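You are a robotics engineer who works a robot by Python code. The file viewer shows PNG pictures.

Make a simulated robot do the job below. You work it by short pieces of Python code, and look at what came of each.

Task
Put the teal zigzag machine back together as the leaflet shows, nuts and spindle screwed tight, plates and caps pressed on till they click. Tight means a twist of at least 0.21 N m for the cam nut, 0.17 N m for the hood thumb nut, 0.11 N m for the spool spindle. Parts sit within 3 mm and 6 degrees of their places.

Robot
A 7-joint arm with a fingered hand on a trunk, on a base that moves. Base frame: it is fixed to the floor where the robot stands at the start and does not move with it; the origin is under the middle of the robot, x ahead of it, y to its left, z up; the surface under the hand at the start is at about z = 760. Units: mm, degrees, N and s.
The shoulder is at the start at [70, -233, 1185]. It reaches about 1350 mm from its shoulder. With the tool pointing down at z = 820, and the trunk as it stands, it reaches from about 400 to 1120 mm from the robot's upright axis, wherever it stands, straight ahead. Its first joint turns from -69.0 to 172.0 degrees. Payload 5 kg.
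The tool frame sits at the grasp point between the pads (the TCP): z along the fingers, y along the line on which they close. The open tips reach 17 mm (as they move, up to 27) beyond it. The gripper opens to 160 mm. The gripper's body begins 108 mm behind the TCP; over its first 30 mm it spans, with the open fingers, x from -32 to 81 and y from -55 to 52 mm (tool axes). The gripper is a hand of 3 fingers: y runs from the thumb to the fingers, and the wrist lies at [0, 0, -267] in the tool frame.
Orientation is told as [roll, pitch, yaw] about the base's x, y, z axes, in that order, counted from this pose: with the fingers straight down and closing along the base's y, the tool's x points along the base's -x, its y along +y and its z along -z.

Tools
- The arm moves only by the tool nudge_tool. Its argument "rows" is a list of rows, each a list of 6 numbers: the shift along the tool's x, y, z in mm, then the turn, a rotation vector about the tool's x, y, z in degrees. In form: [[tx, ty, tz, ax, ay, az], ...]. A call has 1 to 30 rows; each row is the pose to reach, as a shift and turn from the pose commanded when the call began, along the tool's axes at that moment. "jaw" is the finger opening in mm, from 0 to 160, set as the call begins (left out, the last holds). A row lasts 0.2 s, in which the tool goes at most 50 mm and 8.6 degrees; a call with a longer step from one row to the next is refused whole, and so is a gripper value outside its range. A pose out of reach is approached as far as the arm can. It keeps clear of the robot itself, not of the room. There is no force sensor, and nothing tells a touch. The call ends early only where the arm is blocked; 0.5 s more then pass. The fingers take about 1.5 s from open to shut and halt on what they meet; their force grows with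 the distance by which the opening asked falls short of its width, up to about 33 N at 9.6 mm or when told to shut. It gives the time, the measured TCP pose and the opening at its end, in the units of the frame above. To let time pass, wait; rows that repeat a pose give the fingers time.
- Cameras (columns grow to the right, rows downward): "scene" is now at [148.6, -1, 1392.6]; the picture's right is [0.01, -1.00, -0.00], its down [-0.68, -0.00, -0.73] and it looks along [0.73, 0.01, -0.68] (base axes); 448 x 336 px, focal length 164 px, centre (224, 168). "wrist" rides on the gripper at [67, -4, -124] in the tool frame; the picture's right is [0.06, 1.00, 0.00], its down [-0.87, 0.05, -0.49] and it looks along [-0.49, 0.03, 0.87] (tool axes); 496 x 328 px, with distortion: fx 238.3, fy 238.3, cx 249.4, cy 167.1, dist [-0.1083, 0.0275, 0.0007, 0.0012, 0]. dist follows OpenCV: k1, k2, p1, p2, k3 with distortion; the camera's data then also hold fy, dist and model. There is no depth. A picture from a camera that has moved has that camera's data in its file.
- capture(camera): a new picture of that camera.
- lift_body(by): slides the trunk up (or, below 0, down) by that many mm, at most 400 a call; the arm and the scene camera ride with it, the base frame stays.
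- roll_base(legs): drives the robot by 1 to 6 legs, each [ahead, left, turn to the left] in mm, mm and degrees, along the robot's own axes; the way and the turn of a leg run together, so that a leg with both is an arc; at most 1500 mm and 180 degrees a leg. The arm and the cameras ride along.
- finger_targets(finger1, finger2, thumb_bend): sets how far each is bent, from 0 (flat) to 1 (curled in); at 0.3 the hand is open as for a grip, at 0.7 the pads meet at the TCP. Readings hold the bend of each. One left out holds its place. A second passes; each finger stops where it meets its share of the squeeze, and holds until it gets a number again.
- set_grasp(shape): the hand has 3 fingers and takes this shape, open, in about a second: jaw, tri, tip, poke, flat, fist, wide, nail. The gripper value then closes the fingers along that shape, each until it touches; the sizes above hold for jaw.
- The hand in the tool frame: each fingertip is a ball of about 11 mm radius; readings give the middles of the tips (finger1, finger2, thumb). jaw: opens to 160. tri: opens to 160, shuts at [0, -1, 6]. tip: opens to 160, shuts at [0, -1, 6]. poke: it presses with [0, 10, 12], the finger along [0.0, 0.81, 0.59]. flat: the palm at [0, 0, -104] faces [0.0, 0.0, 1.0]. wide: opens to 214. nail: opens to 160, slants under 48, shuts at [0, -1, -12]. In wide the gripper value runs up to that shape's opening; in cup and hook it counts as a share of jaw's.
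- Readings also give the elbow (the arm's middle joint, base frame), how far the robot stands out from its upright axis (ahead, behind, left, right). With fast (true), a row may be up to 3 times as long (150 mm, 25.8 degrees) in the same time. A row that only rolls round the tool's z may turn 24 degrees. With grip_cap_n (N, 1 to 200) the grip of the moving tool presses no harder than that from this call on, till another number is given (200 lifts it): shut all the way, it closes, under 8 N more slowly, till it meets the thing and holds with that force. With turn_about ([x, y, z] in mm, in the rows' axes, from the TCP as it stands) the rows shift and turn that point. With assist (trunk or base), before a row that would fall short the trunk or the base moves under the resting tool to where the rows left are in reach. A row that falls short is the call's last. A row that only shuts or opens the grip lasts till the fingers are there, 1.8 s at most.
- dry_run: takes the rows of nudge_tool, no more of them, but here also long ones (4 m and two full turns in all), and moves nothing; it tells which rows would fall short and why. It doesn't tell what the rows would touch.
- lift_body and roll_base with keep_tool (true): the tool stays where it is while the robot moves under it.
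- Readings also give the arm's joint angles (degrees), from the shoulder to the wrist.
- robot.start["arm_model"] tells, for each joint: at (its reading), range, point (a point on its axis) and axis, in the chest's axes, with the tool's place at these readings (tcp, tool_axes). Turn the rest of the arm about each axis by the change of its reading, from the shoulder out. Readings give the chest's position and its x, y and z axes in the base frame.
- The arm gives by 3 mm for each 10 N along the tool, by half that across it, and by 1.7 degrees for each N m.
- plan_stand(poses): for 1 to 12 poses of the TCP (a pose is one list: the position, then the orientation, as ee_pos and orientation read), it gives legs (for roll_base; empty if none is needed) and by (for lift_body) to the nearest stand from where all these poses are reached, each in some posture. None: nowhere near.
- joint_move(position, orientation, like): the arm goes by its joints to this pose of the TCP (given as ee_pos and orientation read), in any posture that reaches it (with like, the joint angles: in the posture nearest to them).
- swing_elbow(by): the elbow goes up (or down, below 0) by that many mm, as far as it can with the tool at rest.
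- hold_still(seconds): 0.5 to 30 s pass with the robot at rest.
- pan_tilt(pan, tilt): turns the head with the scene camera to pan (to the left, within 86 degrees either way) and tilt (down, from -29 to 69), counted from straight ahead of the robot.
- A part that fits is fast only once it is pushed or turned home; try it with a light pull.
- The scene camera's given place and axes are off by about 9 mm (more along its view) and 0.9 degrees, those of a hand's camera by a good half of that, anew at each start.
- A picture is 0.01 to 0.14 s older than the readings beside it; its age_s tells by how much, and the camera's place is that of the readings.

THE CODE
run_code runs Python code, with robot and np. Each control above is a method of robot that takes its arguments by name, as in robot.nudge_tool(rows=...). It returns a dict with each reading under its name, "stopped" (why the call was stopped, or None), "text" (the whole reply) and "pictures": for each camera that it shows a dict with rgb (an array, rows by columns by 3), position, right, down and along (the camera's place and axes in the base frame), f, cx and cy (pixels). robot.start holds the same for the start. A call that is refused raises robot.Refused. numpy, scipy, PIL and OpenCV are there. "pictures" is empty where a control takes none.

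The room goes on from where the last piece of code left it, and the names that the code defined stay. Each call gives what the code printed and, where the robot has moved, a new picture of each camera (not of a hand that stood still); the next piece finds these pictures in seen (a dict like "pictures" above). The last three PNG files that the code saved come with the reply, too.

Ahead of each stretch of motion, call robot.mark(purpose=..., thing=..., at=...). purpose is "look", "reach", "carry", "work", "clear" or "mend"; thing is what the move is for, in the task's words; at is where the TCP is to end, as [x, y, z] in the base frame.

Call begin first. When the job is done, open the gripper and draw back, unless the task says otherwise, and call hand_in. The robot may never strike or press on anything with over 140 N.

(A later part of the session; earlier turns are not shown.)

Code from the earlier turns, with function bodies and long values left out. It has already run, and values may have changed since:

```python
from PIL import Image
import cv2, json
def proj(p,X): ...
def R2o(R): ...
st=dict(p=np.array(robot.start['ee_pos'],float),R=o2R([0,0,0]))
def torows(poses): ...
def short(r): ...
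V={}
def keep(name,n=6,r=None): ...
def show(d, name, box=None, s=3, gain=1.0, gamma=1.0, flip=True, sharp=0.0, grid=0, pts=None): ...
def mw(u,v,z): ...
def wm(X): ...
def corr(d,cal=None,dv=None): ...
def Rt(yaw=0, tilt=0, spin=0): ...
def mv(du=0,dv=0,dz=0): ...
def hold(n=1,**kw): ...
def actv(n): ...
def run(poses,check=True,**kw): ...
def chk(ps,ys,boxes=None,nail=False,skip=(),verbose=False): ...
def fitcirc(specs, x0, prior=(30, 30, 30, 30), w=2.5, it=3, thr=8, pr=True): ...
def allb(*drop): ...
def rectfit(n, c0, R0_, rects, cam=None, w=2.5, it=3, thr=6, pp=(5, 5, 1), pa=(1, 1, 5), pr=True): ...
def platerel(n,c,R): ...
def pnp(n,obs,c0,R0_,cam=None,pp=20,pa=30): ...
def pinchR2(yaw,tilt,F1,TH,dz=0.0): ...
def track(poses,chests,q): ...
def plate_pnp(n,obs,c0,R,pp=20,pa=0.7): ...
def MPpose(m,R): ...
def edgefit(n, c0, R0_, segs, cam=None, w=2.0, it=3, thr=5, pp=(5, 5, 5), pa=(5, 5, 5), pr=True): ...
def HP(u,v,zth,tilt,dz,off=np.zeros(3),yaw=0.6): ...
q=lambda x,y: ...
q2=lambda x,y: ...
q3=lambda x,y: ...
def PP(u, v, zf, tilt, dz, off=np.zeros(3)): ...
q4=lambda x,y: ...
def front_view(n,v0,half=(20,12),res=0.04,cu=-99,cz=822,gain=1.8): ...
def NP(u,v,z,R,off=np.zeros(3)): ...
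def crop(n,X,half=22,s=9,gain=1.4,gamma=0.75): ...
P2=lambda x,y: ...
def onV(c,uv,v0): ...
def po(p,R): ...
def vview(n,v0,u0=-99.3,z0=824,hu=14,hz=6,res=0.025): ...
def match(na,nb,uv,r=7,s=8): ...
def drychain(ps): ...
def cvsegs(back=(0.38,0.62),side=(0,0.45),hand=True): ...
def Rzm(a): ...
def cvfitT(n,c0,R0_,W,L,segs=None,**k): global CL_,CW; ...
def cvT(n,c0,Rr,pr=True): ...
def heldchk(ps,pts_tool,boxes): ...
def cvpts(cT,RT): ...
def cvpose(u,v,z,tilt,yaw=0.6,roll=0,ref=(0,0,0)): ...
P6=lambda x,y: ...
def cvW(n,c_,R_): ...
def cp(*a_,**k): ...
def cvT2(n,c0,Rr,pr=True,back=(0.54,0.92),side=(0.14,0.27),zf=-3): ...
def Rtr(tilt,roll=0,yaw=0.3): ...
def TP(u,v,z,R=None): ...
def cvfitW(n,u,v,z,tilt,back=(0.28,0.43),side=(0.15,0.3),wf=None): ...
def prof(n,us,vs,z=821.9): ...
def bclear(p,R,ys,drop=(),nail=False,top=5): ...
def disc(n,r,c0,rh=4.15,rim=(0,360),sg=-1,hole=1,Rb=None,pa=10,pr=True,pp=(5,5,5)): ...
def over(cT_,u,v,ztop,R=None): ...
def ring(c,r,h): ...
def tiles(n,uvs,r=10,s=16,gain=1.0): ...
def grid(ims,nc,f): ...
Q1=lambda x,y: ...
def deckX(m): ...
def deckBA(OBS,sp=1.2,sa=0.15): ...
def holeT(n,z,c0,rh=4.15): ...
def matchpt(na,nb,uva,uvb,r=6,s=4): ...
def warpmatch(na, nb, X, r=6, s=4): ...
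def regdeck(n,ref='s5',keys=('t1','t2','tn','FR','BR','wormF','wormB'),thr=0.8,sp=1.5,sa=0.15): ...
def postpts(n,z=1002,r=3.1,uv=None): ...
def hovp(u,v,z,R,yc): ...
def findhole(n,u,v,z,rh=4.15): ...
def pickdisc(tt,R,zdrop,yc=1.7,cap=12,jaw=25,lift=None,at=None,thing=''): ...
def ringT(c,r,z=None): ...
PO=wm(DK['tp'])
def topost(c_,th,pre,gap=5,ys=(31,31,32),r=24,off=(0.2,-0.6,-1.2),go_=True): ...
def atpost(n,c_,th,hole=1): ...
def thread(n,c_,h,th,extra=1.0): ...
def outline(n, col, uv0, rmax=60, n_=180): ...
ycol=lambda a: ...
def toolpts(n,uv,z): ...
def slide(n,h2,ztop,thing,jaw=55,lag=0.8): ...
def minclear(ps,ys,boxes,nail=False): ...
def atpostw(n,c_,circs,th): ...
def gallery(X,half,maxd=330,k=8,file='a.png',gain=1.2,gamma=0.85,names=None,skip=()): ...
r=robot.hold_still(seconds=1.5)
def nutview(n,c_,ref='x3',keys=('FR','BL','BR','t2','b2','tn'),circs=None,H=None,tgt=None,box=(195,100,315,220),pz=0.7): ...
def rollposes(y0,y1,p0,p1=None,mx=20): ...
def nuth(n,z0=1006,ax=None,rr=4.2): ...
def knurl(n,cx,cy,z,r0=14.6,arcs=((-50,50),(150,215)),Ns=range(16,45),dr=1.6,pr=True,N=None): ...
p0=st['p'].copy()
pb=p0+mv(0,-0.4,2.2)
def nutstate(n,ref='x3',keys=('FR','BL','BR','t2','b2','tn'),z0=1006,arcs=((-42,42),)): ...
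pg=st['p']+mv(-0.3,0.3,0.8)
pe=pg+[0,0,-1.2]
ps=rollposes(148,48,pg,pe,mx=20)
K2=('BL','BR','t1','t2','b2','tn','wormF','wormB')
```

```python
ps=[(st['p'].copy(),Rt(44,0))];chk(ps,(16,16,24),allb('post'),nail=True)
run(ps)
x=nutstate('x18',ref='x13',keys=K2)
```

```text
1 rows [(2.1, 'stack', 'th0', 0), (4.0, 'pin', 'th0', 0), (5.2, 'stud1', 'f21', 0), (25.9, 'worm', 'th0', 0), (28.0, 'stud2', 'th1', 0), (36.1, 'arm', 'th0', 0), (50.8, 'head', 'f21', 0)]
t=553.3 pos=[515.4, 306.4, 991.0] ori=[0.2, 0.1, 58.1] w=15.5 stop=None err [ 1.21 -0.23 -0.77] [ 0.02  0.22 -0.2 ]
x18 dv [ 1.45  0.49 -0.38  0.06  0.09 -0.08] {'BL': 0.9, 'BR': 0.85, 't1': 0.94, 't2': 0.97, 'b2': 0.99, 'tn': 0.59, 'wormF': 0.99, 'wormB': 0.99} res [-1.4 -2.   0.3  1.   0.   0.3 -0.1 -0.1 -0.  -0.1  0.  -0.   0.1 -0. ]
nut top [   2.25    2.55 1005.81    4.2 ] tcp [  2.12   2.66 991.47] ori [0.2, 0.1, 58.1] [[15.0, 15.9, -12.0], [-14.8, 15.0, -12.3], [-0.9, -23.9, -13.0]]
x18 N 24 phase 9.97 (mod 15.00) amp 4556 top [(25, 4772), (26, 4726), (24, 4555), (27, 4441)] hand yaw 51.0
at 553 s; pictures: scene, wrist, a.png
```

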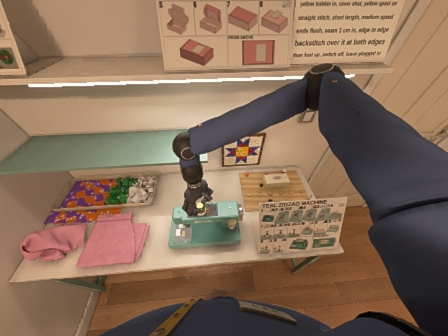

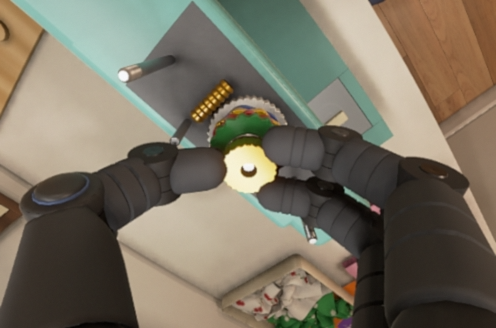

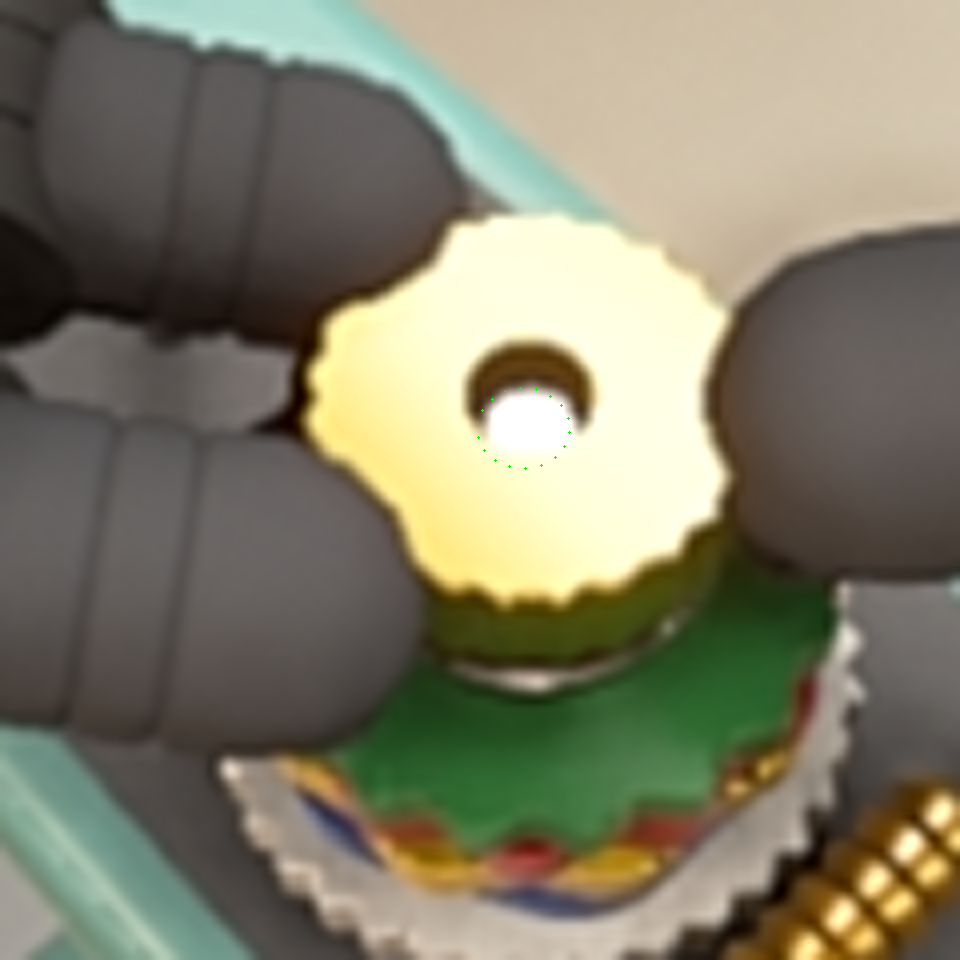

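```python
p0=st['p'].copy()
pj=mw(PO[0]+0.6,PO[1]-0.9,1009.5)
ps=[(p0,st['R']),(p0+[0,0,5],Rt(50,0))]+[(p0+(pj-p0)*f,Rt(y,0)) for f,y in ((0.6,70),(0.9,90),(1,100))]
try:
    print(robot.dry_run(rows=torows(ps))['text'].split('\n')[0]);print(np.round(torows(ps),1))
except Exception as e: print(e)
chk(ps,(25,25,27),allb('post','stack'),nail=True);chk(ps[-1:],(91,91,92),allb())
for yaw in (165,160,155,48,43,40):
    for zt in (1009.5,1004.5):
        print(yaw,zt,end=' ');chk([(np.r_[pj[:2],zt],Rt(yaw,0))],(27,27,29),{k:v for k,v in allb().items() if k in('stud1','stud2','pin')})
print(wm(p0))
```

```text
every row is in reach
[[  0.    0.    0.    0.    0.    0. ]
 [  0.    0.   -5.    0.    0.   -6. ]
 [  0.3  -0.3 -10.6   0.    0.  -26. ]
 [  0.4  -0.4 -16.    0.    0.  -46. ]
 [  0.5  -0.4 -17.7   0.    0.  -56. ]]
5 rows [(3.3, 'pin', 'th0', 0), (5.9, 'stud1', 'f20', 0), (25.4, 'worm', 'th0', 0), (28.0, 'stud2', 'th1', 0), (36.1, 'arm', 'th0', 0), (48.2, 'head', 'f21', 0), (75.1, 'col', 'th1', 0)]
1 rows [(54.1, 'arm', 'th0', 0), (55.4, 'stack', 'f10', 0), (67.0, 'pin', 'th0', 0), (67.1, 'post', 'th1', 0), (69.6, 'stud1', 'th1', 0), (69.8, 'worm', 'f10', 0), (74.8, 'stud2', 'f11', 0)]
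165 1009.5 1 rows [(2.6, 'stud1', 'th1', 0), (5.0, 'stud2', 'f11', 0), (7.4, 'pin', 'f10', 0), (210.9, 'leaflet', 'f12', 0)]
165 1004.5 1 rows [(0.4, 'stud1', 'th1', 0), (3.7, 'stud2', 'f11', 0), (4.6, 'pin', 'f10', 0), (210.0, 'leaflet', 'f12', 0)]
160 1009.5 1 rows [(4.6, 'stud1', 'th1', 0), (5.0, 'stud2', 'f11', 0), (9.4, 'pin', 'f10', 0), (210.7, 'leaflet', 'f12', 0)]
160 1004.5 1 rows [(2.7, 'stud1', 'th1', 0), (3.9, 'stud2', 'f11', 0), (7.0, 'pin', 'f10', 0), (209.8, 'leaflet', 'f12', 0)]
155 1009.5 1 rows [(6.1, 'stud2', 'f11', 0), (7.1, 'stud1', 'th1', 0), (11.7, 'pin', 'f10', 0), (211.2, 'leaflet', 'f12', 0)]
155 1004.5 1 rows [(5.1, 'stud2', 'f11', 0), (5.5, 'stud1', 'th1', 0), (9.5, 'pin', 'f10', 0), (210.3, 'leaflet', 'f12', 0)]
48 1009.5 1 rows [(4.0, 'pin', 'th0', 0), (8.9, 'stud1', 'f20', 0), (33.0, 'stud2', 'th1', 0), (227.8, 'leaflet', 'cam', 0)]
48 1004.5 1 rows [(0.4, 'pin', 'th0', 0), (8.9, 'stud1', 'f20', 0), (32.4, 'stud2', 'th1', 0), (225.6, 'leaflet', 'cam', 0)]
43 1009.5 1 rows [(2.9, 'pin', 'th0', 0), (5.8, 'stud1', 'f20', 0), (29.9, 'stud2', 'th1', 0), (231.2, 'leaflet', 'cam', 0)]
43 1004.5 1 rows [(-0.9, 'pin', 'th0', 0), (5.8, 'stud1', 'f20', 0), (29.1, 'stud2', 'th1', 0), (229.0, 'leaflet', 'cam', 0)]
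40 1009.5 1 rows [(2.5, 'pin', 'th0', 0), (3.6, 'stud1', 'f21', 0), (28.1, 'stud2', 'th1', 0), (230.4, 'leaflet', 'th2', 0)]
40 1004.5 1 rows [(-1.5, 'pin', 'th0', 0), (3.6, 'stud1', 'f21', 0), (27.0, 'stud2', 'th1', 0), (229.4, 'leaflet', 'th2', 0)]
[  2.08   1.27 991.77]
at 553 s; pictures: scene, wrist
```

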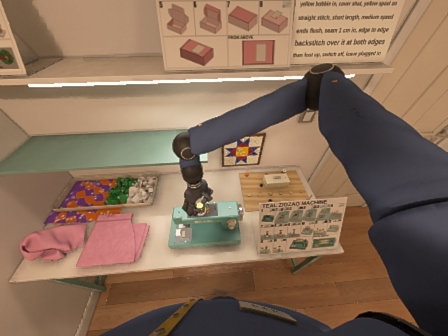

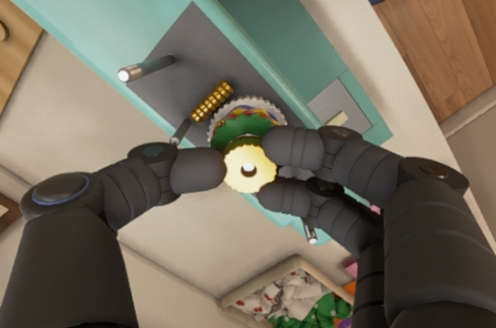

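```python
AXN=np.array([2.0,1.4])
def axposes(ax,y0,y1,z0,z1,yc=1.5,mx=20):
    n=int(np.ceil(abs(y1-y0)/mx));w=np.r_[0.6,np.ones(n-1),0.6];f=np.cumsum(w)/w.sum()
    return [(mw(ax[0],ax[1],z0+(z1-z0)*t)-Rt(y0+(y1-y0)*t,0)@np.array([0,yc,0]),Rt(y0+(y1-y0)*t,0)) for t in f]
def axpose(ax,y,z,yc=1.5): return (mw(ax[0],ax[1],z)-Rt(y,0)@np.array([0,yc,0]),Rt(y,0))
p0=st['p'].copy();pj=axpose(AXN,100,1009)[0]
ps=[(p0,st['R']),(p0+[0,0,5],Rt(50,0))]+[(p0+(pj-p0)*f,Rt(y,0)) for f,y in ((0.6,70),(0.9,90),(1,100))]
run(ps,jaw=28)
r=robot.set_grasp(shape='jaw');print(short(r))
ps=[(st['p'].copy(),st['R'])]+axposes(AXN,100,155,1009,1009,mx=23)
run(ps[:1],jaw=34);print(st['r']['fingertips'])
assert st['r']['gripper_width']<42
run(ps[1:])
K1=('FR','BL','BR','t2','b2','tn')
x=nutstate('x19',ref='x3',keys=K1)
```

```text
Traceback (most recent call last):
  File "code481", line 8, in <module>
    run(ps,jaw=28)
    ~~~^^^^^^^^^^^
  File "code184", line 8, in run
    r=robot.nudge_tool(rows=torows(ch),**kw)
Refused: row 3 steps farther than a row can; nothing moved
at 553 s; pictures: scene, wrist
```

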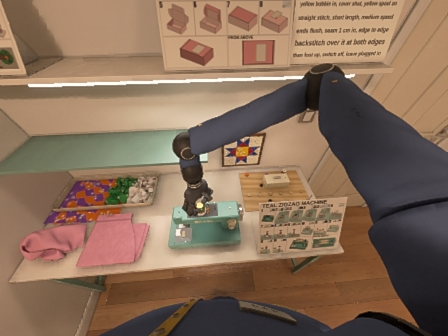

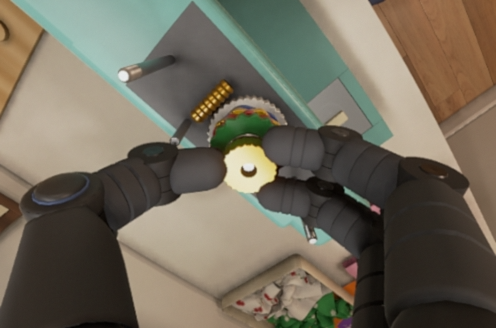

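```python
ps=[(p0,st['R']),(p0+(pj-p0)*0.4,Rt(52,0)),(pj,Rt(60,0)),(pj,Rt(80,0)),(pj,Rt(100,0))]
run(ps,jaw=28)
r=robot.set_grasp(shape='jaw');print(short(r))
ps=[(st['p'].copy(),st['R'])]+axposes(AXN,100,155,1009,1009,mx=23)
run(ps[:1],jaw=34);print(st['r']['fingertips'])
assert st['r']['gripper_width']<42
run(ps[1:])
K1=('FR','BL','BR','t2','b2','tn')
x=nutstate('x19',ref='x3',keys=K1)
```

```text
t=555.6 pos=[516.8, 307.5, 1009.0] ori=[-0.2, 0.3, 114.2] w=28.9 stop=None err [1.14 0.15 0.  ] [-0.19 -0.31 -0.1 ]
t=556.5 pos=[516.8, 307.7, 1008.8] ori=[-0.1, 0.2, 114.0] w=159.7 stop=None
t=559.6 pos=[516.8, 307.7, 1008.8] ori=[-0.1, 0.2, 114.0] w=32.0 stop=None err [ 1.14  0.35 -0.2 ] [-0.14 -0.17 -0.3 ]
[[15.2, 24.2, 6.9], [-14.8, 25.8, 5.7], [0.2, -28.2, 4.0]]
t=560.8 pos=[515.4, 308.3, 1008.7] ori=[0.0, 0.0, 169.4] w=34.4 stop=None err [ 0.83  0.09 -0.3 ] [0.  0.  0.1]
x19 dv [-0.56  0.47 -0.3   0.05  0.01 -0.  ] {'FR': 0.42, 'BL': 1.0, 'BR': 1.0, 't2': 0.88, 'b2': 0.99, 'tn': 0.95} res [ 0.   0.  -0.1 -0.   0.   0.1 -0.1  0.   0.  -0.1]
nut top [   2.24    2.1  1005.98    4.32] tcp [  -0.31    2.05 1009.43] ori [0.0, 0.0, 169.4] [[14.9, 28.3, 5.5], [-15.1, 27.5, 6.3], [-0.1, -29.3, 4.7]]
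x19 N 24 phase 9.85 (mod 15.00) amp 1444 top [(24, 1443), (25, 1420), (23, 1354), (26, 1289)] hand yaw 163.9
at 561 s; pictures: scene, wrist, a.png
```

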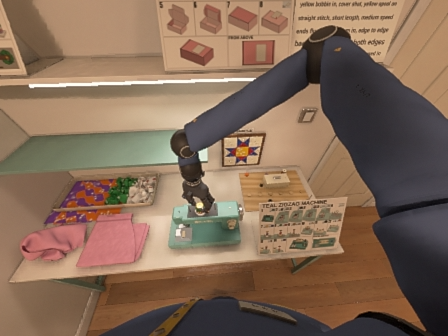

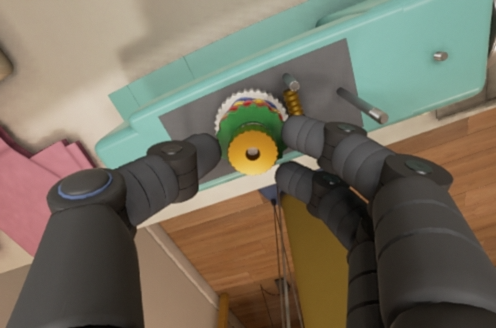

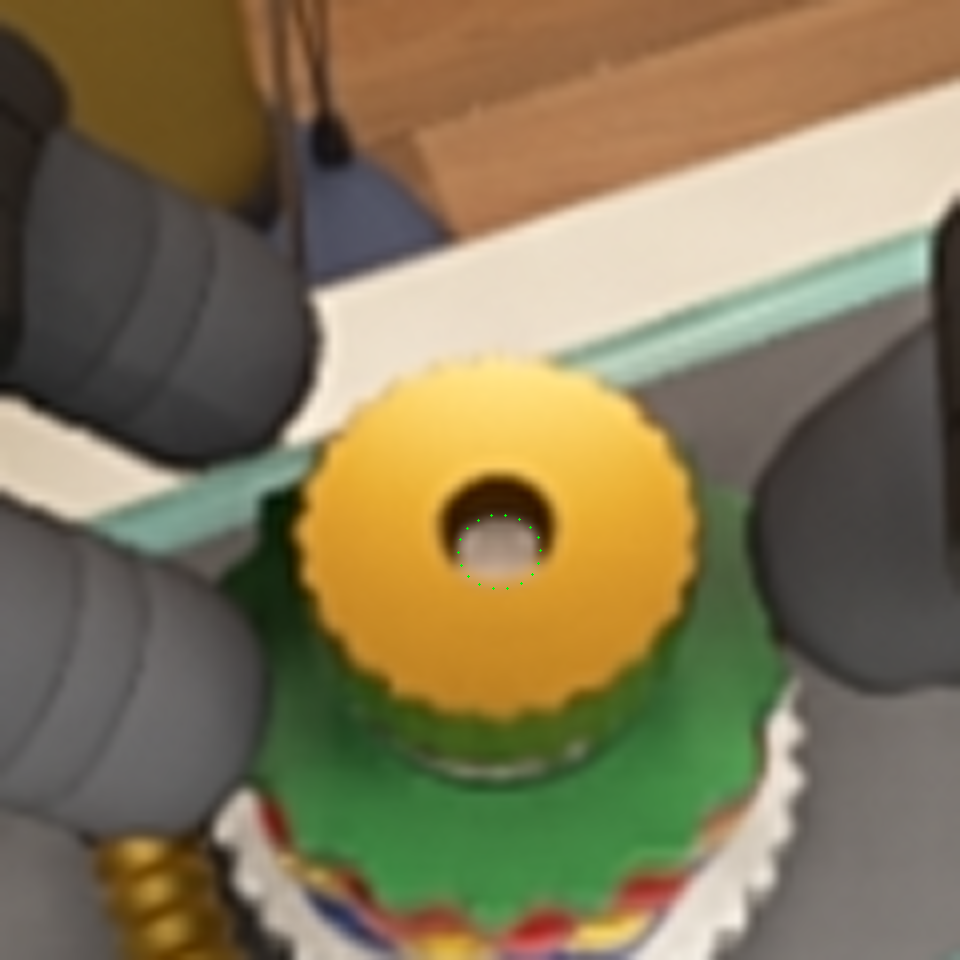

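```python
AXN=np.array([2.5,1.3])
def stroke(ax,y0,y1,z,dz,cap,yc=1.5,mx=20,jaw=0):
    run([axpose(ax,y0,z,yc)],jaw=jaw,grip_cap_n=cap) if np.linalg.norm(axpose(ax,y0,z,yc)[0]-st['p'])>0.05 else hold(1,jaw=jaw,grip_cap_n=cap)
    print('  grip',st['r']['fingertips'])
    run(axposes(ax,y0,y1,z,z-dz,yc,mx));print('  end ',st['r']['fingertips'])
def back(ax,y1,y0,z0,z1,jaw,yc=1.5):
    run([(st['p'].copy(),st['R'])]+axposes(ax,y1,y0,z0,z1,yc,23),jaw=jaw)
zt=1009.0
stroke(AXN,155,45,zt,0.8,14)
keep('x20')
back(AXN,45,155,zt-0.8,zt-0.8,34);zt-=0.8
x=nutstate('x21',ref='x19',keys=K1,z0=1005)
stroke(AXN,155,45,zt,0.8,14)
keep('x22')
back(AXN,45,155,zt-0.8,zt-0.8,34);zt-=0.8
x=nutstate('x23',ref='x19',keys=K1,z0=1005)
show(V['x22'],'b.png',None,2.5)
```

```text
t=562.3 pos=[515.4, 308.4, 1008.5] ori=[0.0, 0.0, 169.1] w=19.3 stop=None err [ 0.8  0.7 -0.5] [ 0.   0.  -0.2]
  grip [[14.9, 19.8, 6.2], [-14.5, 18.4, 6.4], [0.2, -21.5, 4.5]]
t=564.2 pos=[518.1, 306.8, 1007.9] ori=[0.0, -0.3, 59.4] w=20.7 stop=None err [ 2.49  1.34 -0.3 ] [ 0.26 -0.15  0.1 ]
  end  [[14.9, 19.8, 6.2], [-14.5, 18.4, 6.4], [0.2, -21.5, 4.5]]
t=566.9 pos=[514.2, 307.2, 1009.2] ori=[0.1, 0.1, 169.4] w=34.7 stop=None err [-0.4 -0.5  1. ] [-0.12 -0.08  0.1 ]
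x21 dv [-0.94  2.03  0.46  0.    0.09  0.05] {'FR': 0.99, 'BL': 1.0, 'BR': 1.0, 't2': 1.0, 'b2': 1.0, 'tn': 0.98} res [-0.   1.5  0.1  0.1  0.  -0.1  0.  -0.  -0.  -0.1 -0.1 -0. ]
nut top [   2.18    2.11 1005.71    4.29] tcp [   0.69    2.19 1009.09] ori [0.1, 0.1, 169.4] [[15.1, 28.0, 6.4], [-15.3, 28.6, 6.0], [0.4, -28.6, 4.3]]
x21 N 24 phase 6.57 (mod 15.00) amp 1682 top [(25, 1721), (24, 1682), (26, 1621), (23, 1504)] hand yaw 163.2
t=568.2 pos=[514.0, 306.9, 1009.3] ori=[0.1, 0.1, 169.1] w=18.7 stop=None err [-0.6 -0.8  1.1] [-0.12 -0.08 -0.2 ]
  grip [[14.9, 20.7, 8.1], [-14.8, 15.9, 6.7], [0.0, -25.0, 5.2]]
t=570.0 pos=[517.2, 307.0, 1007.2] ori=[0.1, 0.2, 59.1] w=19.7 stop=None err [ 1.59  1.54 -0.2 ] [-0.12  0.19 -0.2 ]
  end  [[15.0, 18.3, 5.8], [-15.4, 16.1, 5.6], [-0.2, -22.7, 4.0]]
t=572.7 pos=[516.2, 307.2, 1008.0] ori=[0.1, -0.1, 169.3] w=35.3 stop=None err [ 1.6 -0.5  0.6] [-0.08  0.12  0.  ]
x23 dv [-1.77  0.59 -0.07  0.06  0.   -0.01] {'FR': 0.99, 'BL': 1.0, 'BR': 1.0, 't2': 0.98, 'b2': 0.99, 'tn': 0.97} res [-0.1  0.5  0.1  0.  -0.2 -0.1  0.1  0.1 -0.  -0.3  0.1 -0. ]
nut top [   2.16    2.11 1005.49    4.25] tcp [   0.29    2.72 1008.36] ori [0.1, -0.1, 169.3] [[15.2, 26.6, 6.0], [-14.7, 27.9, 6.2], [0.5, -27.7, 4.1]]
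x23 N 24 phase 1.80 (mod 15.00) amp 1752 top [(25, 1753), (24, 1751), (26, 1621), (23, 1615)] hand yaw 163.7
at 573 s; pictures: scene, wrist, a.png, b.png
```

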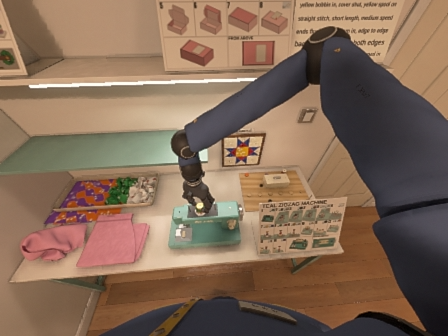

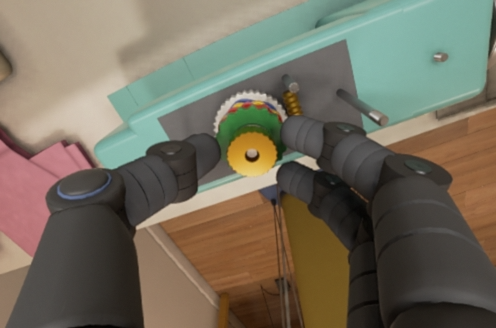

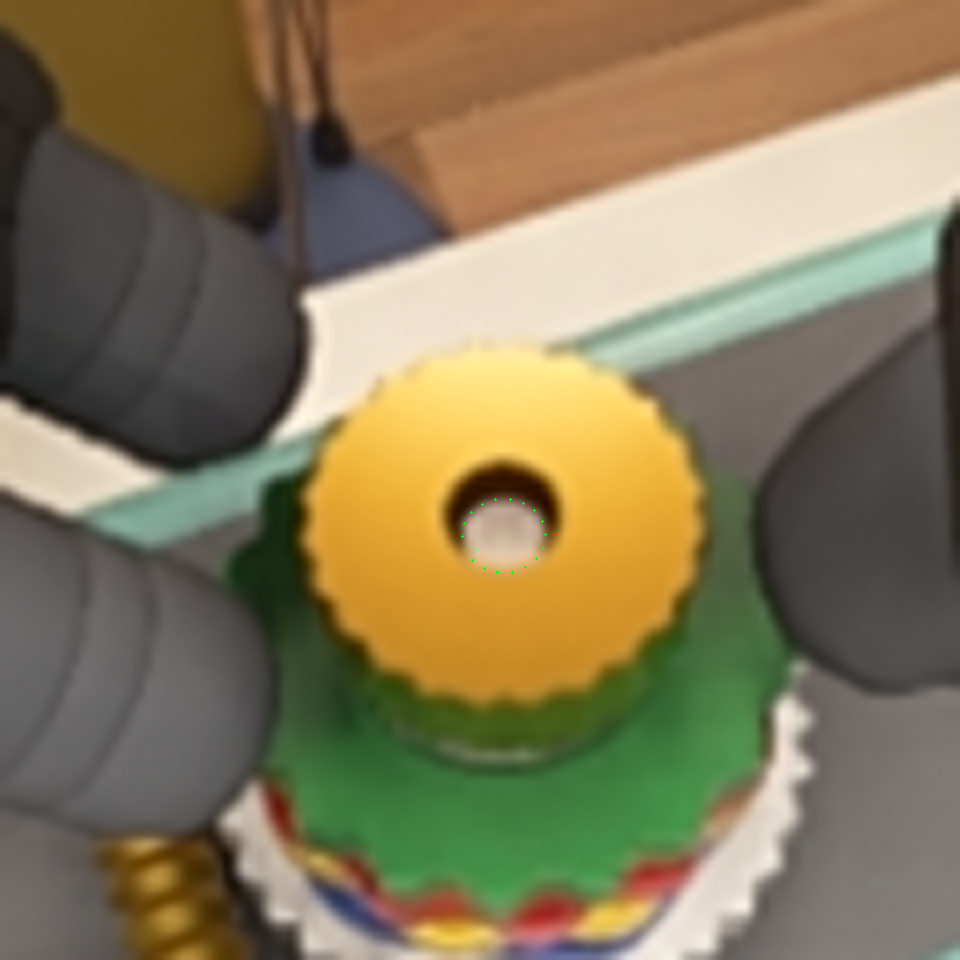

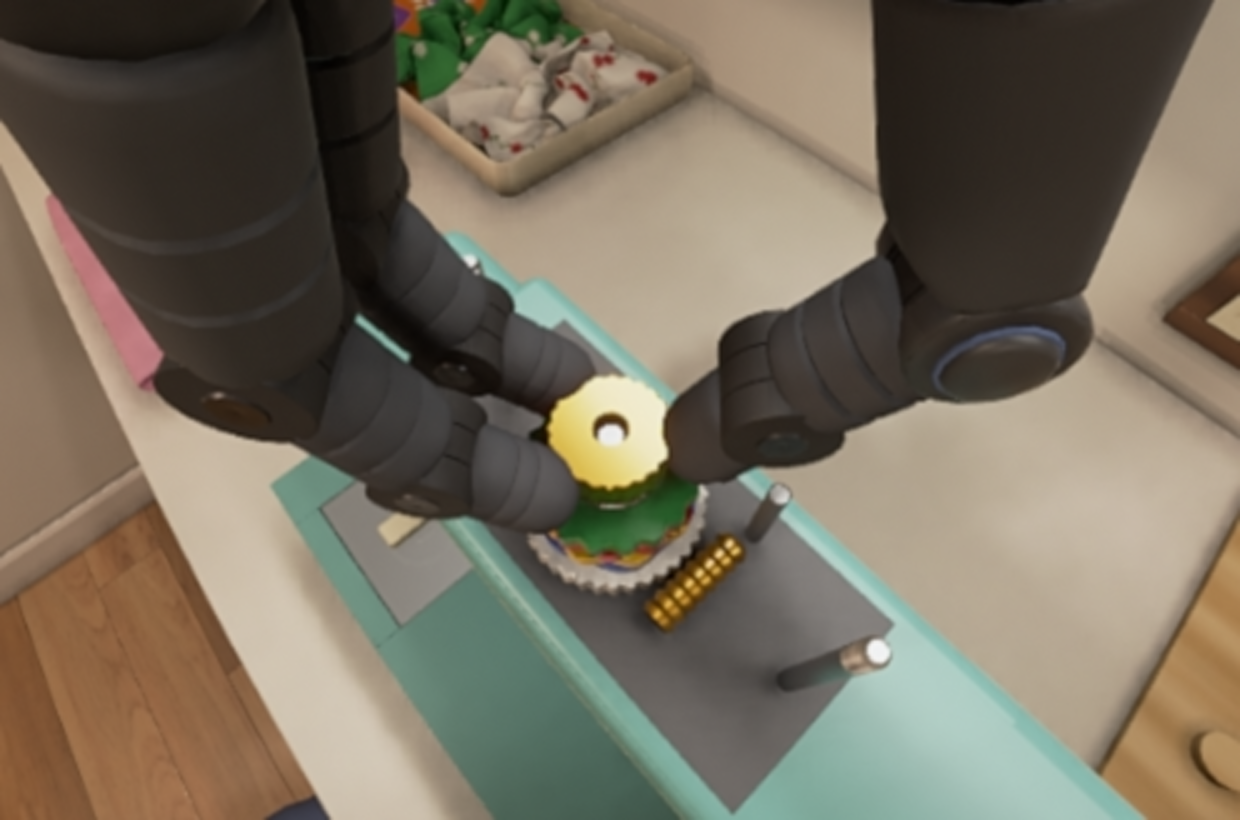

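```python
def vprof(n,r,zs,da=12):
    d=V[n];cam=corr(d);cp=wm(cam['position']);az=np.arctan2(cp[1]-PO[1],cp[0]-PO[0]);out=[]
    for z in zs:
        t=az+np.radians(np.linspace(-da,da,25));uv=proj(cam,np.array([mw(PO[0]+r*np.cos(k),PO[1]+r*np.sin(k),z) for k in t]))
        out.append(cv2.remap(d['f32'],uv[:,0][None].astype(np.float32),uv[:,1][None].astype(np.float32),cv2.INTER_CUBIC)[0].mean(0))
    return np.array(out)
zs=np.arange(1012,980,-0.1);cols=[]
names=('x10','x11','x12','x14','x16','x19','x21','x23')
for n in names:
    pr_=vprof(n,14.6,zs,15);im=np.repeat(np.clip(pr_*1.7,0,255)[:,None,:],150,1);im=np.ascontiguousarray(np.repeat(im,3,0).astype(np.uint8));cv2.putText(im,n,(40,16),0,0.6,(0,0,255),2);cols.append(im)
im=np.ascontiguousarray(np.hstack(cols))
for z in range(1010,980,-2):
    y=int((1012-z)*30);cv2.line(im,(0,y),(14,y),(255,255,255),1);cv2.putText(im,str(z),(16,y+4),0,0.45,(255,255,255),1)
    for k in range(1,8): cv2.line(im,(150*k-4,y),(150*k+4,y),(255,255,255),1)
Image.fromarray(im).save('a.png')
```

```text
at 573 s; pictures: a.png
```

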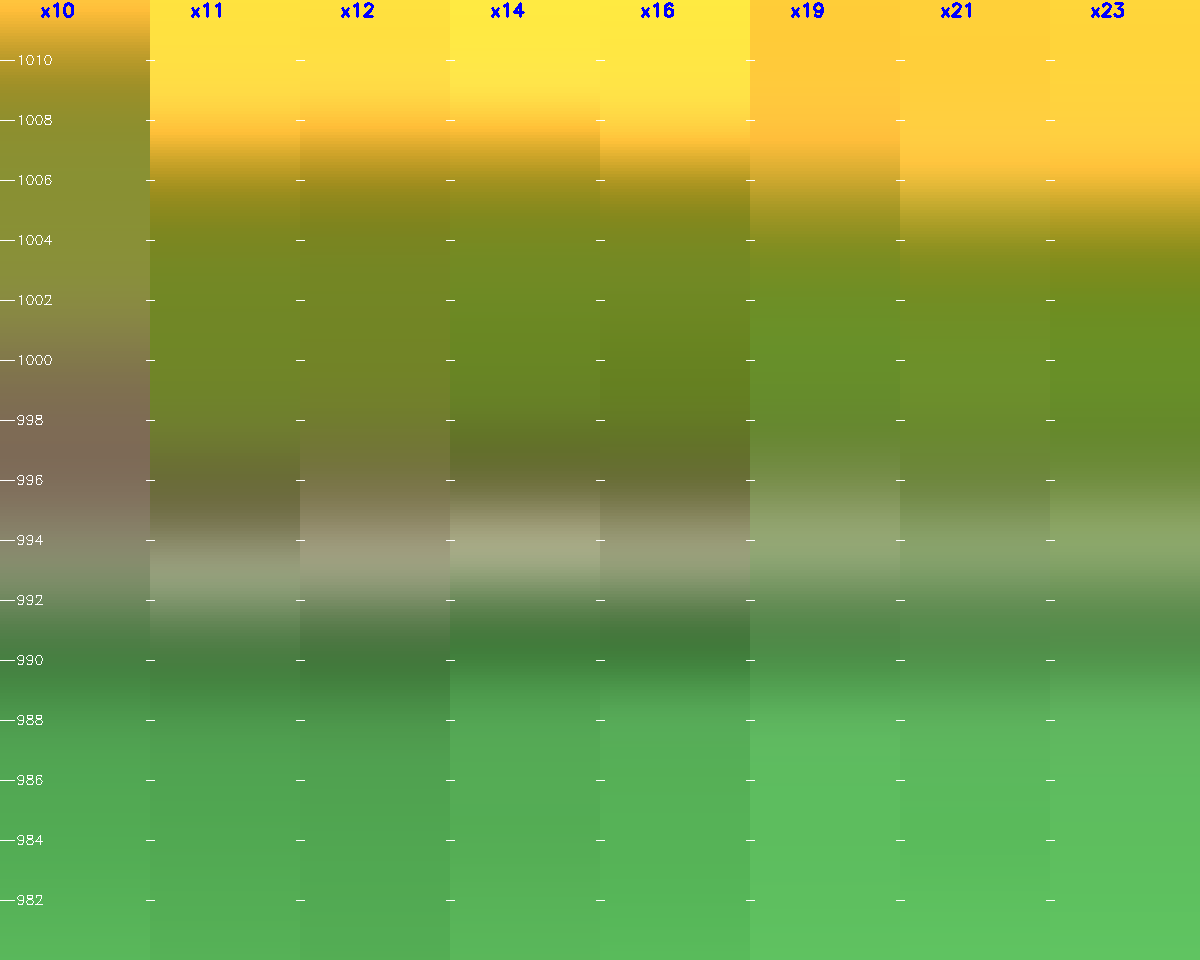

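```python
def stroke(ax,y0,y1,z,dz,cap,yc=1.5,mx=22,jaw=0):
    ps=[(st['p'].copy(),st['R'])]+axposes(ax,y0,y1,z,z-dz,yc,mx)
    run(ps,jaw=jaw,grip_cap_n=cap);print('  end ',st['r']['fingertips'])
NL=[('x19',1005.98,9.85),('x21',1005.71,6.57),('x23',1005.49,1.80)];cnt=24
import io,contextlib
def cycle(cap=14,dz=0.35):
    global zt,cnt
    with contextlib.redirect_stdout(io.StringIO()) as f:
        stroke(AXN,155,45,zt,dz,cap);zt-=dz;e1=st['r']['orientation'][2]-14.3;tips=st['r']['fingertips'];keep('x%d'%cnt);cnt+=1
        back(AXN,45,155,zt,zt,33);n='x%d'%cnt;cnt+=1
        x=nutstate(n,ref='x19',keys=K1,z0=NL[-1][1]-0.3)
        y=fitcirc({n:(0,360,0)},[x[0],x[1],x[2],4.2],prior=(1,1,0.001,0.3),pr=False);ph=knurl(n,y[0],y[1],x[2],arcs=((-42,42),),N=24)%15
    lost=((ph-NL[-1][2]+110)+3)%15-3
    print(n,'t',st['r']['time_s'],'top %.2f d %.2f'%(x[2],x[2]-NL[-1][1]),'lost %.1f'%lost,'end yaw %.1f'%e1,tips,'tcp',wm(actv(n)[0]).round(1));NL.append((n,x[2],ph));return lost
for i in range(3):
    if abs(cycle())>4: break
```

```text
x25 t 578.0 top 1005.30 d -0.19 lost -2.3 end yaw 44.7 [[14.9, 18.1, 5.8], [-14.9, 17.6, 5.6], [0.4, -21.1, 4.2]] tcp [   1.2    1.9 1007.3]
x27 t 583.2 top 1005.32 d 0.02 lost 10.0 end yaw 44.5 [[15.4, 16.1, 6.3], [-15.2, 16.6, 6.0], [-0.5, -23.3, 3.7]] tcp [   0.1    1.6 1007.3]
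at 583 s; pictures: scene, wrist, a.png
```

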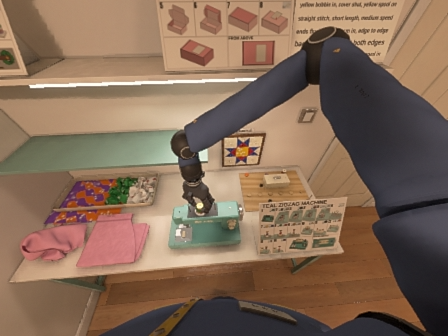

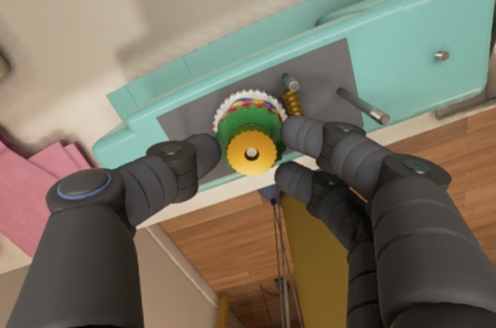

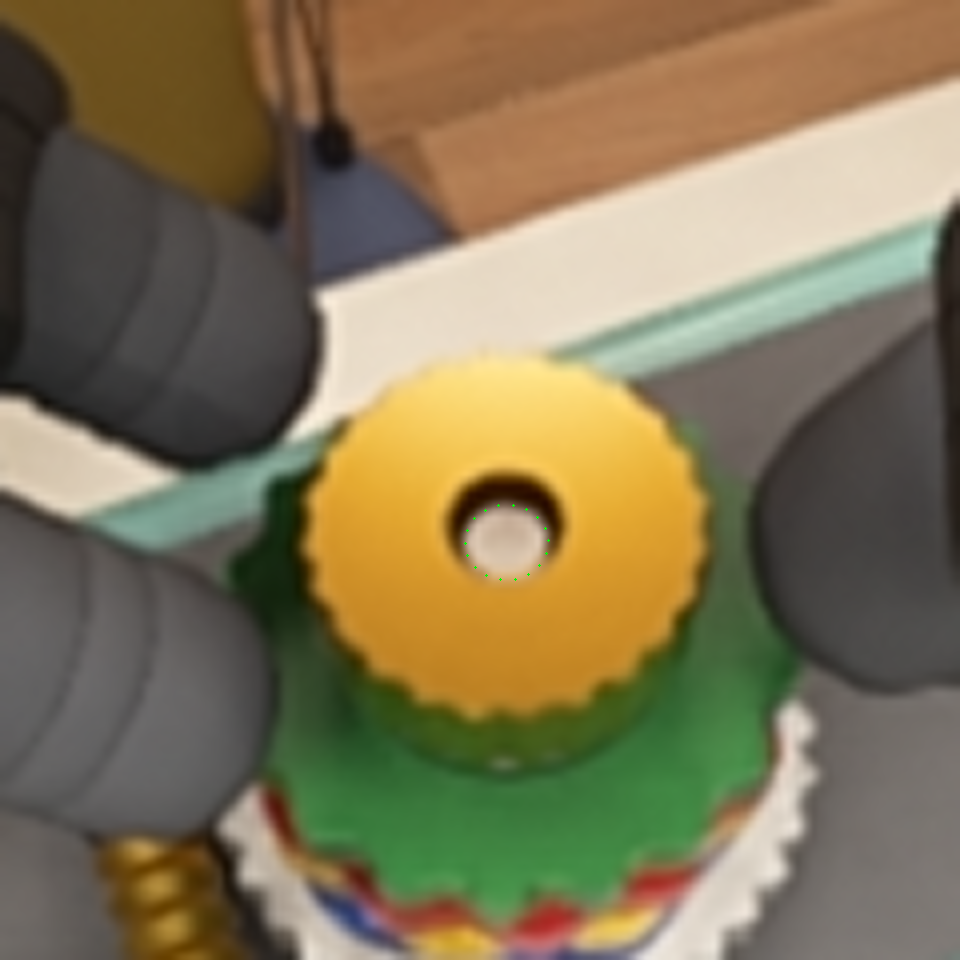

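```python
def rimz(n,r=14.6,da=30):
    zs=np.arange(1014,996,-0.05);pr_=vprof(n,r,zs,da)[:,0];g=np.gradient(cv2.GaussianBlur(pr_[:,None].astype(np.float32),(0,0),6)[:,0]);i=g.argmin();w=np.clip(-g[max(0,i-40):i+40]+g[i]*0.3,0,None);return (w*zs[max(0,i-40):i+40]).sum()/w.sum()
for n in ('x11','x12','x14','x16','x19','x21','x23','x25','x27'):
    x=fitcirc({n:(0,360,0)},[PO[0],PO[1],1006,14.6],prior=(0.05,0.05,5,0.02),pr=False)
    print(n,'rim z %.2f'%rimz(n),'circle',x.round(2))
for n in ('x20','x22','x24','x26'):
    regdeck(n,ref='x17',keys=K2,thr=0.75);x=fitcirc({n:(0,360,0)},[PO[0],PO[1],1005,14.6],prior=(1,1,0.001,0.02),pr=False);knurl(n,x[0],x[1],1005,arcs=((-42,42),),N=24);print('rim %.2f'%rimz(n))
print(NL)
```

```text
x11 rim z 1007.28 circle [   2.12    2.1  1006.89   14.48]
x12 rim z 1007.47 circle [   2.15    2.06 1006.94   14.43]
x14 rim z 1007.49 circle [   2.15    2.07 1006.89   14.41]
x16 rim z 1006.95 circle [   2.16    2.02 1006.45   14.45]
x19 rim z 1006.17 circle [   2.24    2.02 1006.11   14.56]
x21 rim z 1005.60 circle [   2.19    2.07 1005.81   14.58]
x23 rim z 1005.47 circle [   2.16    2.08 1005.46   14.57]
x25 rim z 1004.87 circle [   2.16    2.09 1005.17   14.59]
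x27 rim z 1004.58 circle [   2.2     2.05 1004.78   14.56]
x20 dv [ 0.41 -0.7   0.92  0.13 -0.04  0.17] {'BL': 0.92, 'BR': 0.88, 't1': 0.57, 't2': 0.97, 'b2': 0.99, 'tn': 0.72, 'wormF': 0.98, 'wormB': 0.98} res [ 0.4  1.2  0.5  0.2  0.1  0.  -0.1 -0.1 -0.6 -0.1 -0.5 -0.2]
x20 N 24 phase 6.36 (mod 15.00) amp 4282 top [(25, 4296), (24, 4282), (26, 4027), (23, 3964)] hand yaw 54.0
rim 1006.75
x22 dv [-0.32 -0.21 -0.58  0.17  0.    0.24] {'BL': 0.88, 'BR': 0.88, 't1': 0.54, 't2': 0.98, 'b2': 0.99, 'tn': 0.75, 'wormF': 0.99, 'wormB': 0.97} res [ 1.   1.2  0.2  0.3  0.1  0.1 -0.1 -0.2 -0.  -0.7 -0.3  0.  -0.4 -0.1]
x22 N 24 phase 2.09 (mod 15.00) amp 4529 top [(25, 4611), (24, 4528), (26, 4409), (23, 4147)] hand yaw 53.6
rim 1006.01
x24 dv [-1.26  0.08  0.26  0.04  0.02  0.13] {'BL': 0.89, 'BR': 0.88, 't1': 0.68, 't2': 0.96, 'b2': 0.98, 'tn': 0.79, 'wormF': 0.98, 'wormB': 0.98} res [ 1.1  1.1  0.1  0.1  0.1  0.2 -0.1 -0.2  0.  -0.8 -0.2  0.  -0.3 -0.1]
x24 N 24 phase 9.72 (mod 15.00) amp 4216 top [(25, 4436), (26, 4368), (24, 4216), (27, 4032)] hand yaw 53.9
rim 1005.40
x26 dv [-1.2  -0.82 -0.27  0.07 -0.02  0.12] {'BL': 0.89, 'BR': 0.9, 't1': 0.66, 't2': 0.98, 'b2': 0.99, 'tn': 0.7, 'wormF': 0.99, 'wormB': 0.98} res [ 0.4  0.6  0.2  0.1  0.2  0.  -0.  -0.1 -0.7 -0.1 -0.7 -0.2]
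x26 N 24 phase 14.97 (mod 15.00) amp 4332 top [(25, 4518), (26, 4410), (24, 4332), (27, 4047)] hand yaw 52.6
rim 1005.83
[('x19', 1005.98, 9.85), ('x21', 1005.71, 6.57), ('x23', 1005.49, 1.8), ('x25', np.float64(1005.3000568819178), np.float64(9.492132194523084)), ('x27', np.float64(1005.3212535589008), np.float64(14.537714609729356))]
at 583 s; pictures: none, as the robot has not moved
```

```python
def topz(n,z0): return fitcirc({n:(0,360,0)},[PO[0],PO[1],z0,14.57],prior=(0.05,0.05,5,0.02),pr=False)[2]
NL[-1]=('x27',1004.78,NL[-1][2])
def cycle(cap=14,dz=0.35):
    global zt,cnt
    with contextlib.redirect_stdout(io.StringIO()) as f:
        stroke(AXN,155,45,zt,dz,cap);zt-=dz;e1=st['r']['orientation'][2]-14.3;tips=st['r']['fingertips'];keep('x%d'%cnt);cnt+=1
        back(AXN,45,155,zt,zt,33);n='x%d'%cnt;cnt+=1
        keep(n);regdeck(n,ref='x19',keys=K1,thr=0.75);z=topz(n,NL[-1][1]-0.3)
        y=fitcirc({n:(0,360,0)},[PO[0],PO[1],z,14.57],prior=(1,1,0.001,0.02),pr=False);ph=knurl(n,y[0],y[1],z,arcs=((-42,42),),N=24)%15
    lost=((ph-NL[-1][2]+110)+3)%15-3;d=z-NL[-1][1]
    print(n,'t',st['r']['time_s'],'top %.2f d %.2f rim %.2f'%(z,d,rimz(n)),'ph %.1f lost %.1f'%(ph,lost),'end yaw %.1f'%e1,tips,'tcp',wm(actv(n)[0]).round(1));NL.append((n,z,ph))
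    show(V[n],'a.png',(195,100,315,220),8,gain=1.1,sharp=0.4,pts=postpts(n)[::2]);return d
for i in range(4):
    if cycle(cap=16)>-0.15: break
```

```text
x29 t 588.5 top 1004.75 d -0.03 rim 1004.56 ph 1.7 lost 7.2 end yaw 44.7 [[14.8, 19.4, 6.8], [-15.4, 14.7, 5.5], [-0.5, -22.7, 3.9]] tcp [   0.6    2.5 1006.8]
at 588 s; pictures: scene, wrist, a.png
```

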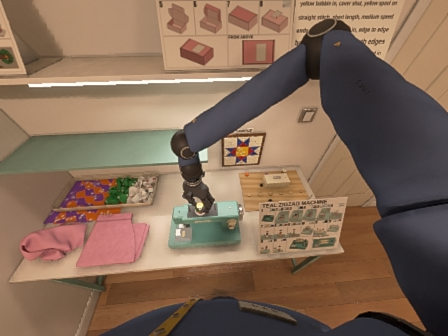

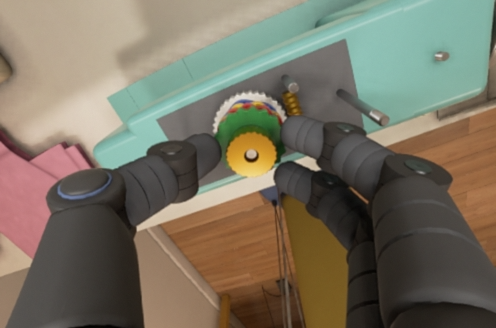

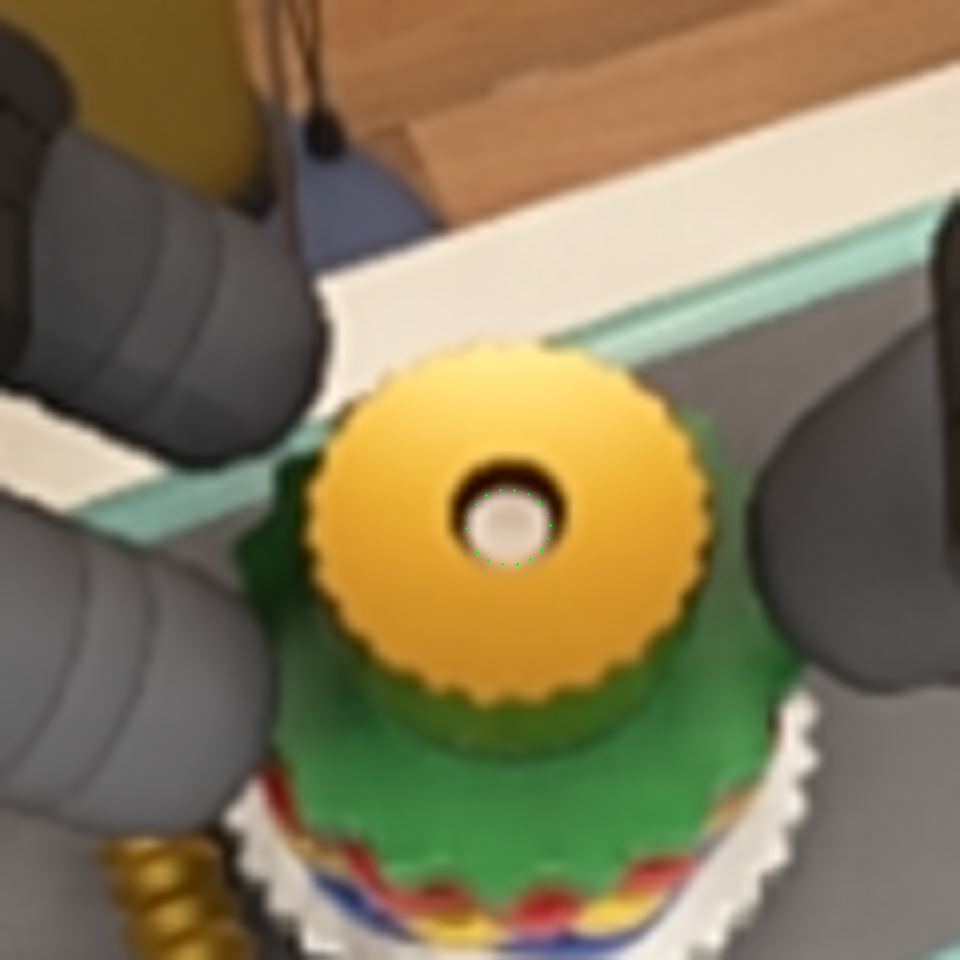

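```python
def radprof(n,z,rs,azoff,da):
    d=V[n];cam=corr(d);cp=wm(cam['position']);az=np.arctan2(cp[1]-PO[1],cp[0]-PO[0])+np.radians(azoff);out=[]
    t=az+np.radians(np.linspace(-da,da,41))
    for r in rs:
        uv=proj(cam,np.array([mw(PO[0]+r*np.cos(k),PO[1]+r*np.sin(k),z) for k in t]))
        out.append(cv2.remap(d['f32'],uv[:,0][None].astype(np.float32),uv[:,1][None].astype(np.float32),cv2.INTER_CUBIC)[0].mean(0))
    return np.array(out)
def edge_r(n,z,r0,azoff,da,ch,sg,w=1.3):
    rs=np.arange(r0-w,r0+w,0.04);p_=radprof(n,z,rs,azoff,da);p_=p_@np.array(ch);g=sg*np.gradient(p_);g=np.clip(g-0.3*g.max(),0,None);return (g*rs).sum()/g.sum()
def rel(n):
    a_=edge_r(n,1005,14.6,0,37.5,(1,0,0),-1);b_=edge_r(n,1005,14.6,180,22.5,(0,0,1),1);hf=edge_r(n,1005,4.3,180,35,(1,0,0),1,0.9);pf=edge_r(n,1002,3.1,180,30,(0,0,1),-1,0.9)
    g_=edge_r(n,987.5,22.8,0,36,(-1,1,0),-1,2.2)
    print(n,'near %.2f far %.2f holefar %.2f postfar %.2f green %.2f'%(a_,b_,hf,pf,g_),'| near-green %.2f  hole-post %.2f far+green %.2f'%(a_-g_,hf-pf,b_+g_))
for n in ('x19','x21','x23','x25','x27','x29'): rel(n)
for n in ('x28',):
    regdeck(n,ref='x17',keys=K2,thr=0.75);x=fitcirc({n:(0,360,0)},[PO[0],PO[1],1005,14.6],prior=(1,1,0.001,0.02),pr=False);knurl(n,x[0],x[1],1005,arcs=((-42,42),),N=24)
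```

```text
x19 near 14.18 far 14.93 holefar 4.72 postfar 2.84 green 23.79 | near-green -9.61  hole-post 1.88 far+green 38.72
x21 near 14.39 far 15.05 holefar 4.61 postfar 2.95 green 23.75 | near-green -9.36  hole-post 1.66 far+green 38.80
x23 near 14.45 far 15.06 holefar 4.49 postfar 3.06 green 23.77 | near-green -9.32  hole-post 1.43 far+green 38.84
x25 near 14.63 far 14.97 holefar 4.32 postfar 3.16 green 23.75 | near-green -9.12  hole-post 1.17 far+green 38.72
x27 near 14.68 far 14.78 holefar 4.18 postfar 3.09 green 23.55 | near-green -8.87  hole-post 1.09 far+green 38.34
x29 near 14.74 far 14.94 holefar 4.07 postfar 3.13 green 23.58 | near-green -8.84  hole-post 0.95 far+green 38.52
x28 dv [-0.7  -0.94  1.08  0.1  -0.01  0.15] {'BL': 0.9, 'BR': 0.9, 't1': 0.6, 't2': 0.98, 'b2': 0.99, 'tn': 0.74, 'wormF': 0.99, 'wormB': 0.98} res [ 0.6  0.6  0.2  0.2  0.1  0.   0.  -0.2 -0.7 -0.  -0.6 -0.3]
x28 N 24 phase 1.86 (mod 15.00) amp 4028 top [(25, 4153), (24, 4028), (26, 4004), (27, 3631)] hand yaw 52.6
at 588 s; pictures: none, as the robot has not moved
```

```python
def ph_at(n,z,ref,keys):
    keep(n);regdeck(n,ref=ref,keys=keys,thr=0.75);y=fitcirc({n:(0,360,0)},[PO[0],PO[1],z,14.57],prior=(1,1,0.001,0.02),pr=False);return knurl(n,y[0],y[1],z,arcs=((-42,42),),N=24)%15
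def cycle2(cap=16,dz=0.35):
    global zt,cnt
    z=NL[-1][1]-0.3
    with contextlib.redirect_stdout(io.StringIO()) as f:
        stroke(AXN,155,52,zt,dz,cap);zt-=dz;e0=st['r']['orientation'][2]-14.3;p1_=ph_at('x%d'%cnt,z,'x17',K2);cnt+=1
        run([axpose(AXN,45,zt)]);e1=st['r']['orientation'][2]-14.3;p2_=ph_at('x%d'%cnt,z,'x17',K2);cnt+=1
    fol=(p1_-p2_+3)%15-3
    print('hand %.1f nut %.1f'%(e0-e1,fol),'ph %.1f %.1f'%(p1_,p2_),'end yaw %.1f'%e1,st['r']['fingertips'])
    if fol<4: return fol
    with contextlib.redirect_stdout(io.StringIO()) as f:
        back(AXN,45,155,zt,zt,33);n='x%d'%cnt;cnt+=1;ph=ph_at(n,z,'x19',K1);z=topz(n,z)
    print(n,'t',st['r']['time_s'],'top %.2f d %.2f rim %.2f ph %.1f'%(z,z-NL[-1][1],rimz(n),ph),'tcp',wm(actv(n)[0]).round(1));NL.append((n,z,ph));rel(n)
    show(V[n],'a.png',(195,100,315,220),8,gain=1.1,sharp=0.4,pts=postpts(n)[::2]);return fol
f=cycle2()
```

```text
hand 6.8 nut 5.7 ph 6.3 0.6 end yaw 45.0 [[15.5, 18.9, 4.6], [-15.2, 17.6, 4.1], [0.3, -19.3, 3.3]]
x32 t 594.7 top 1004.42 d -0.33 rim 1003.91 ph 1.2 tcp [   0.3    2.5 1005.5]
x32 near 14.91 far 14.85 holefar 3.99 postfar 3.24 green 23.90 | near-green -8.99  hole-post 0.76 far+green 38.75
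at 595 s; pictures: scene, wrist, a.png
```

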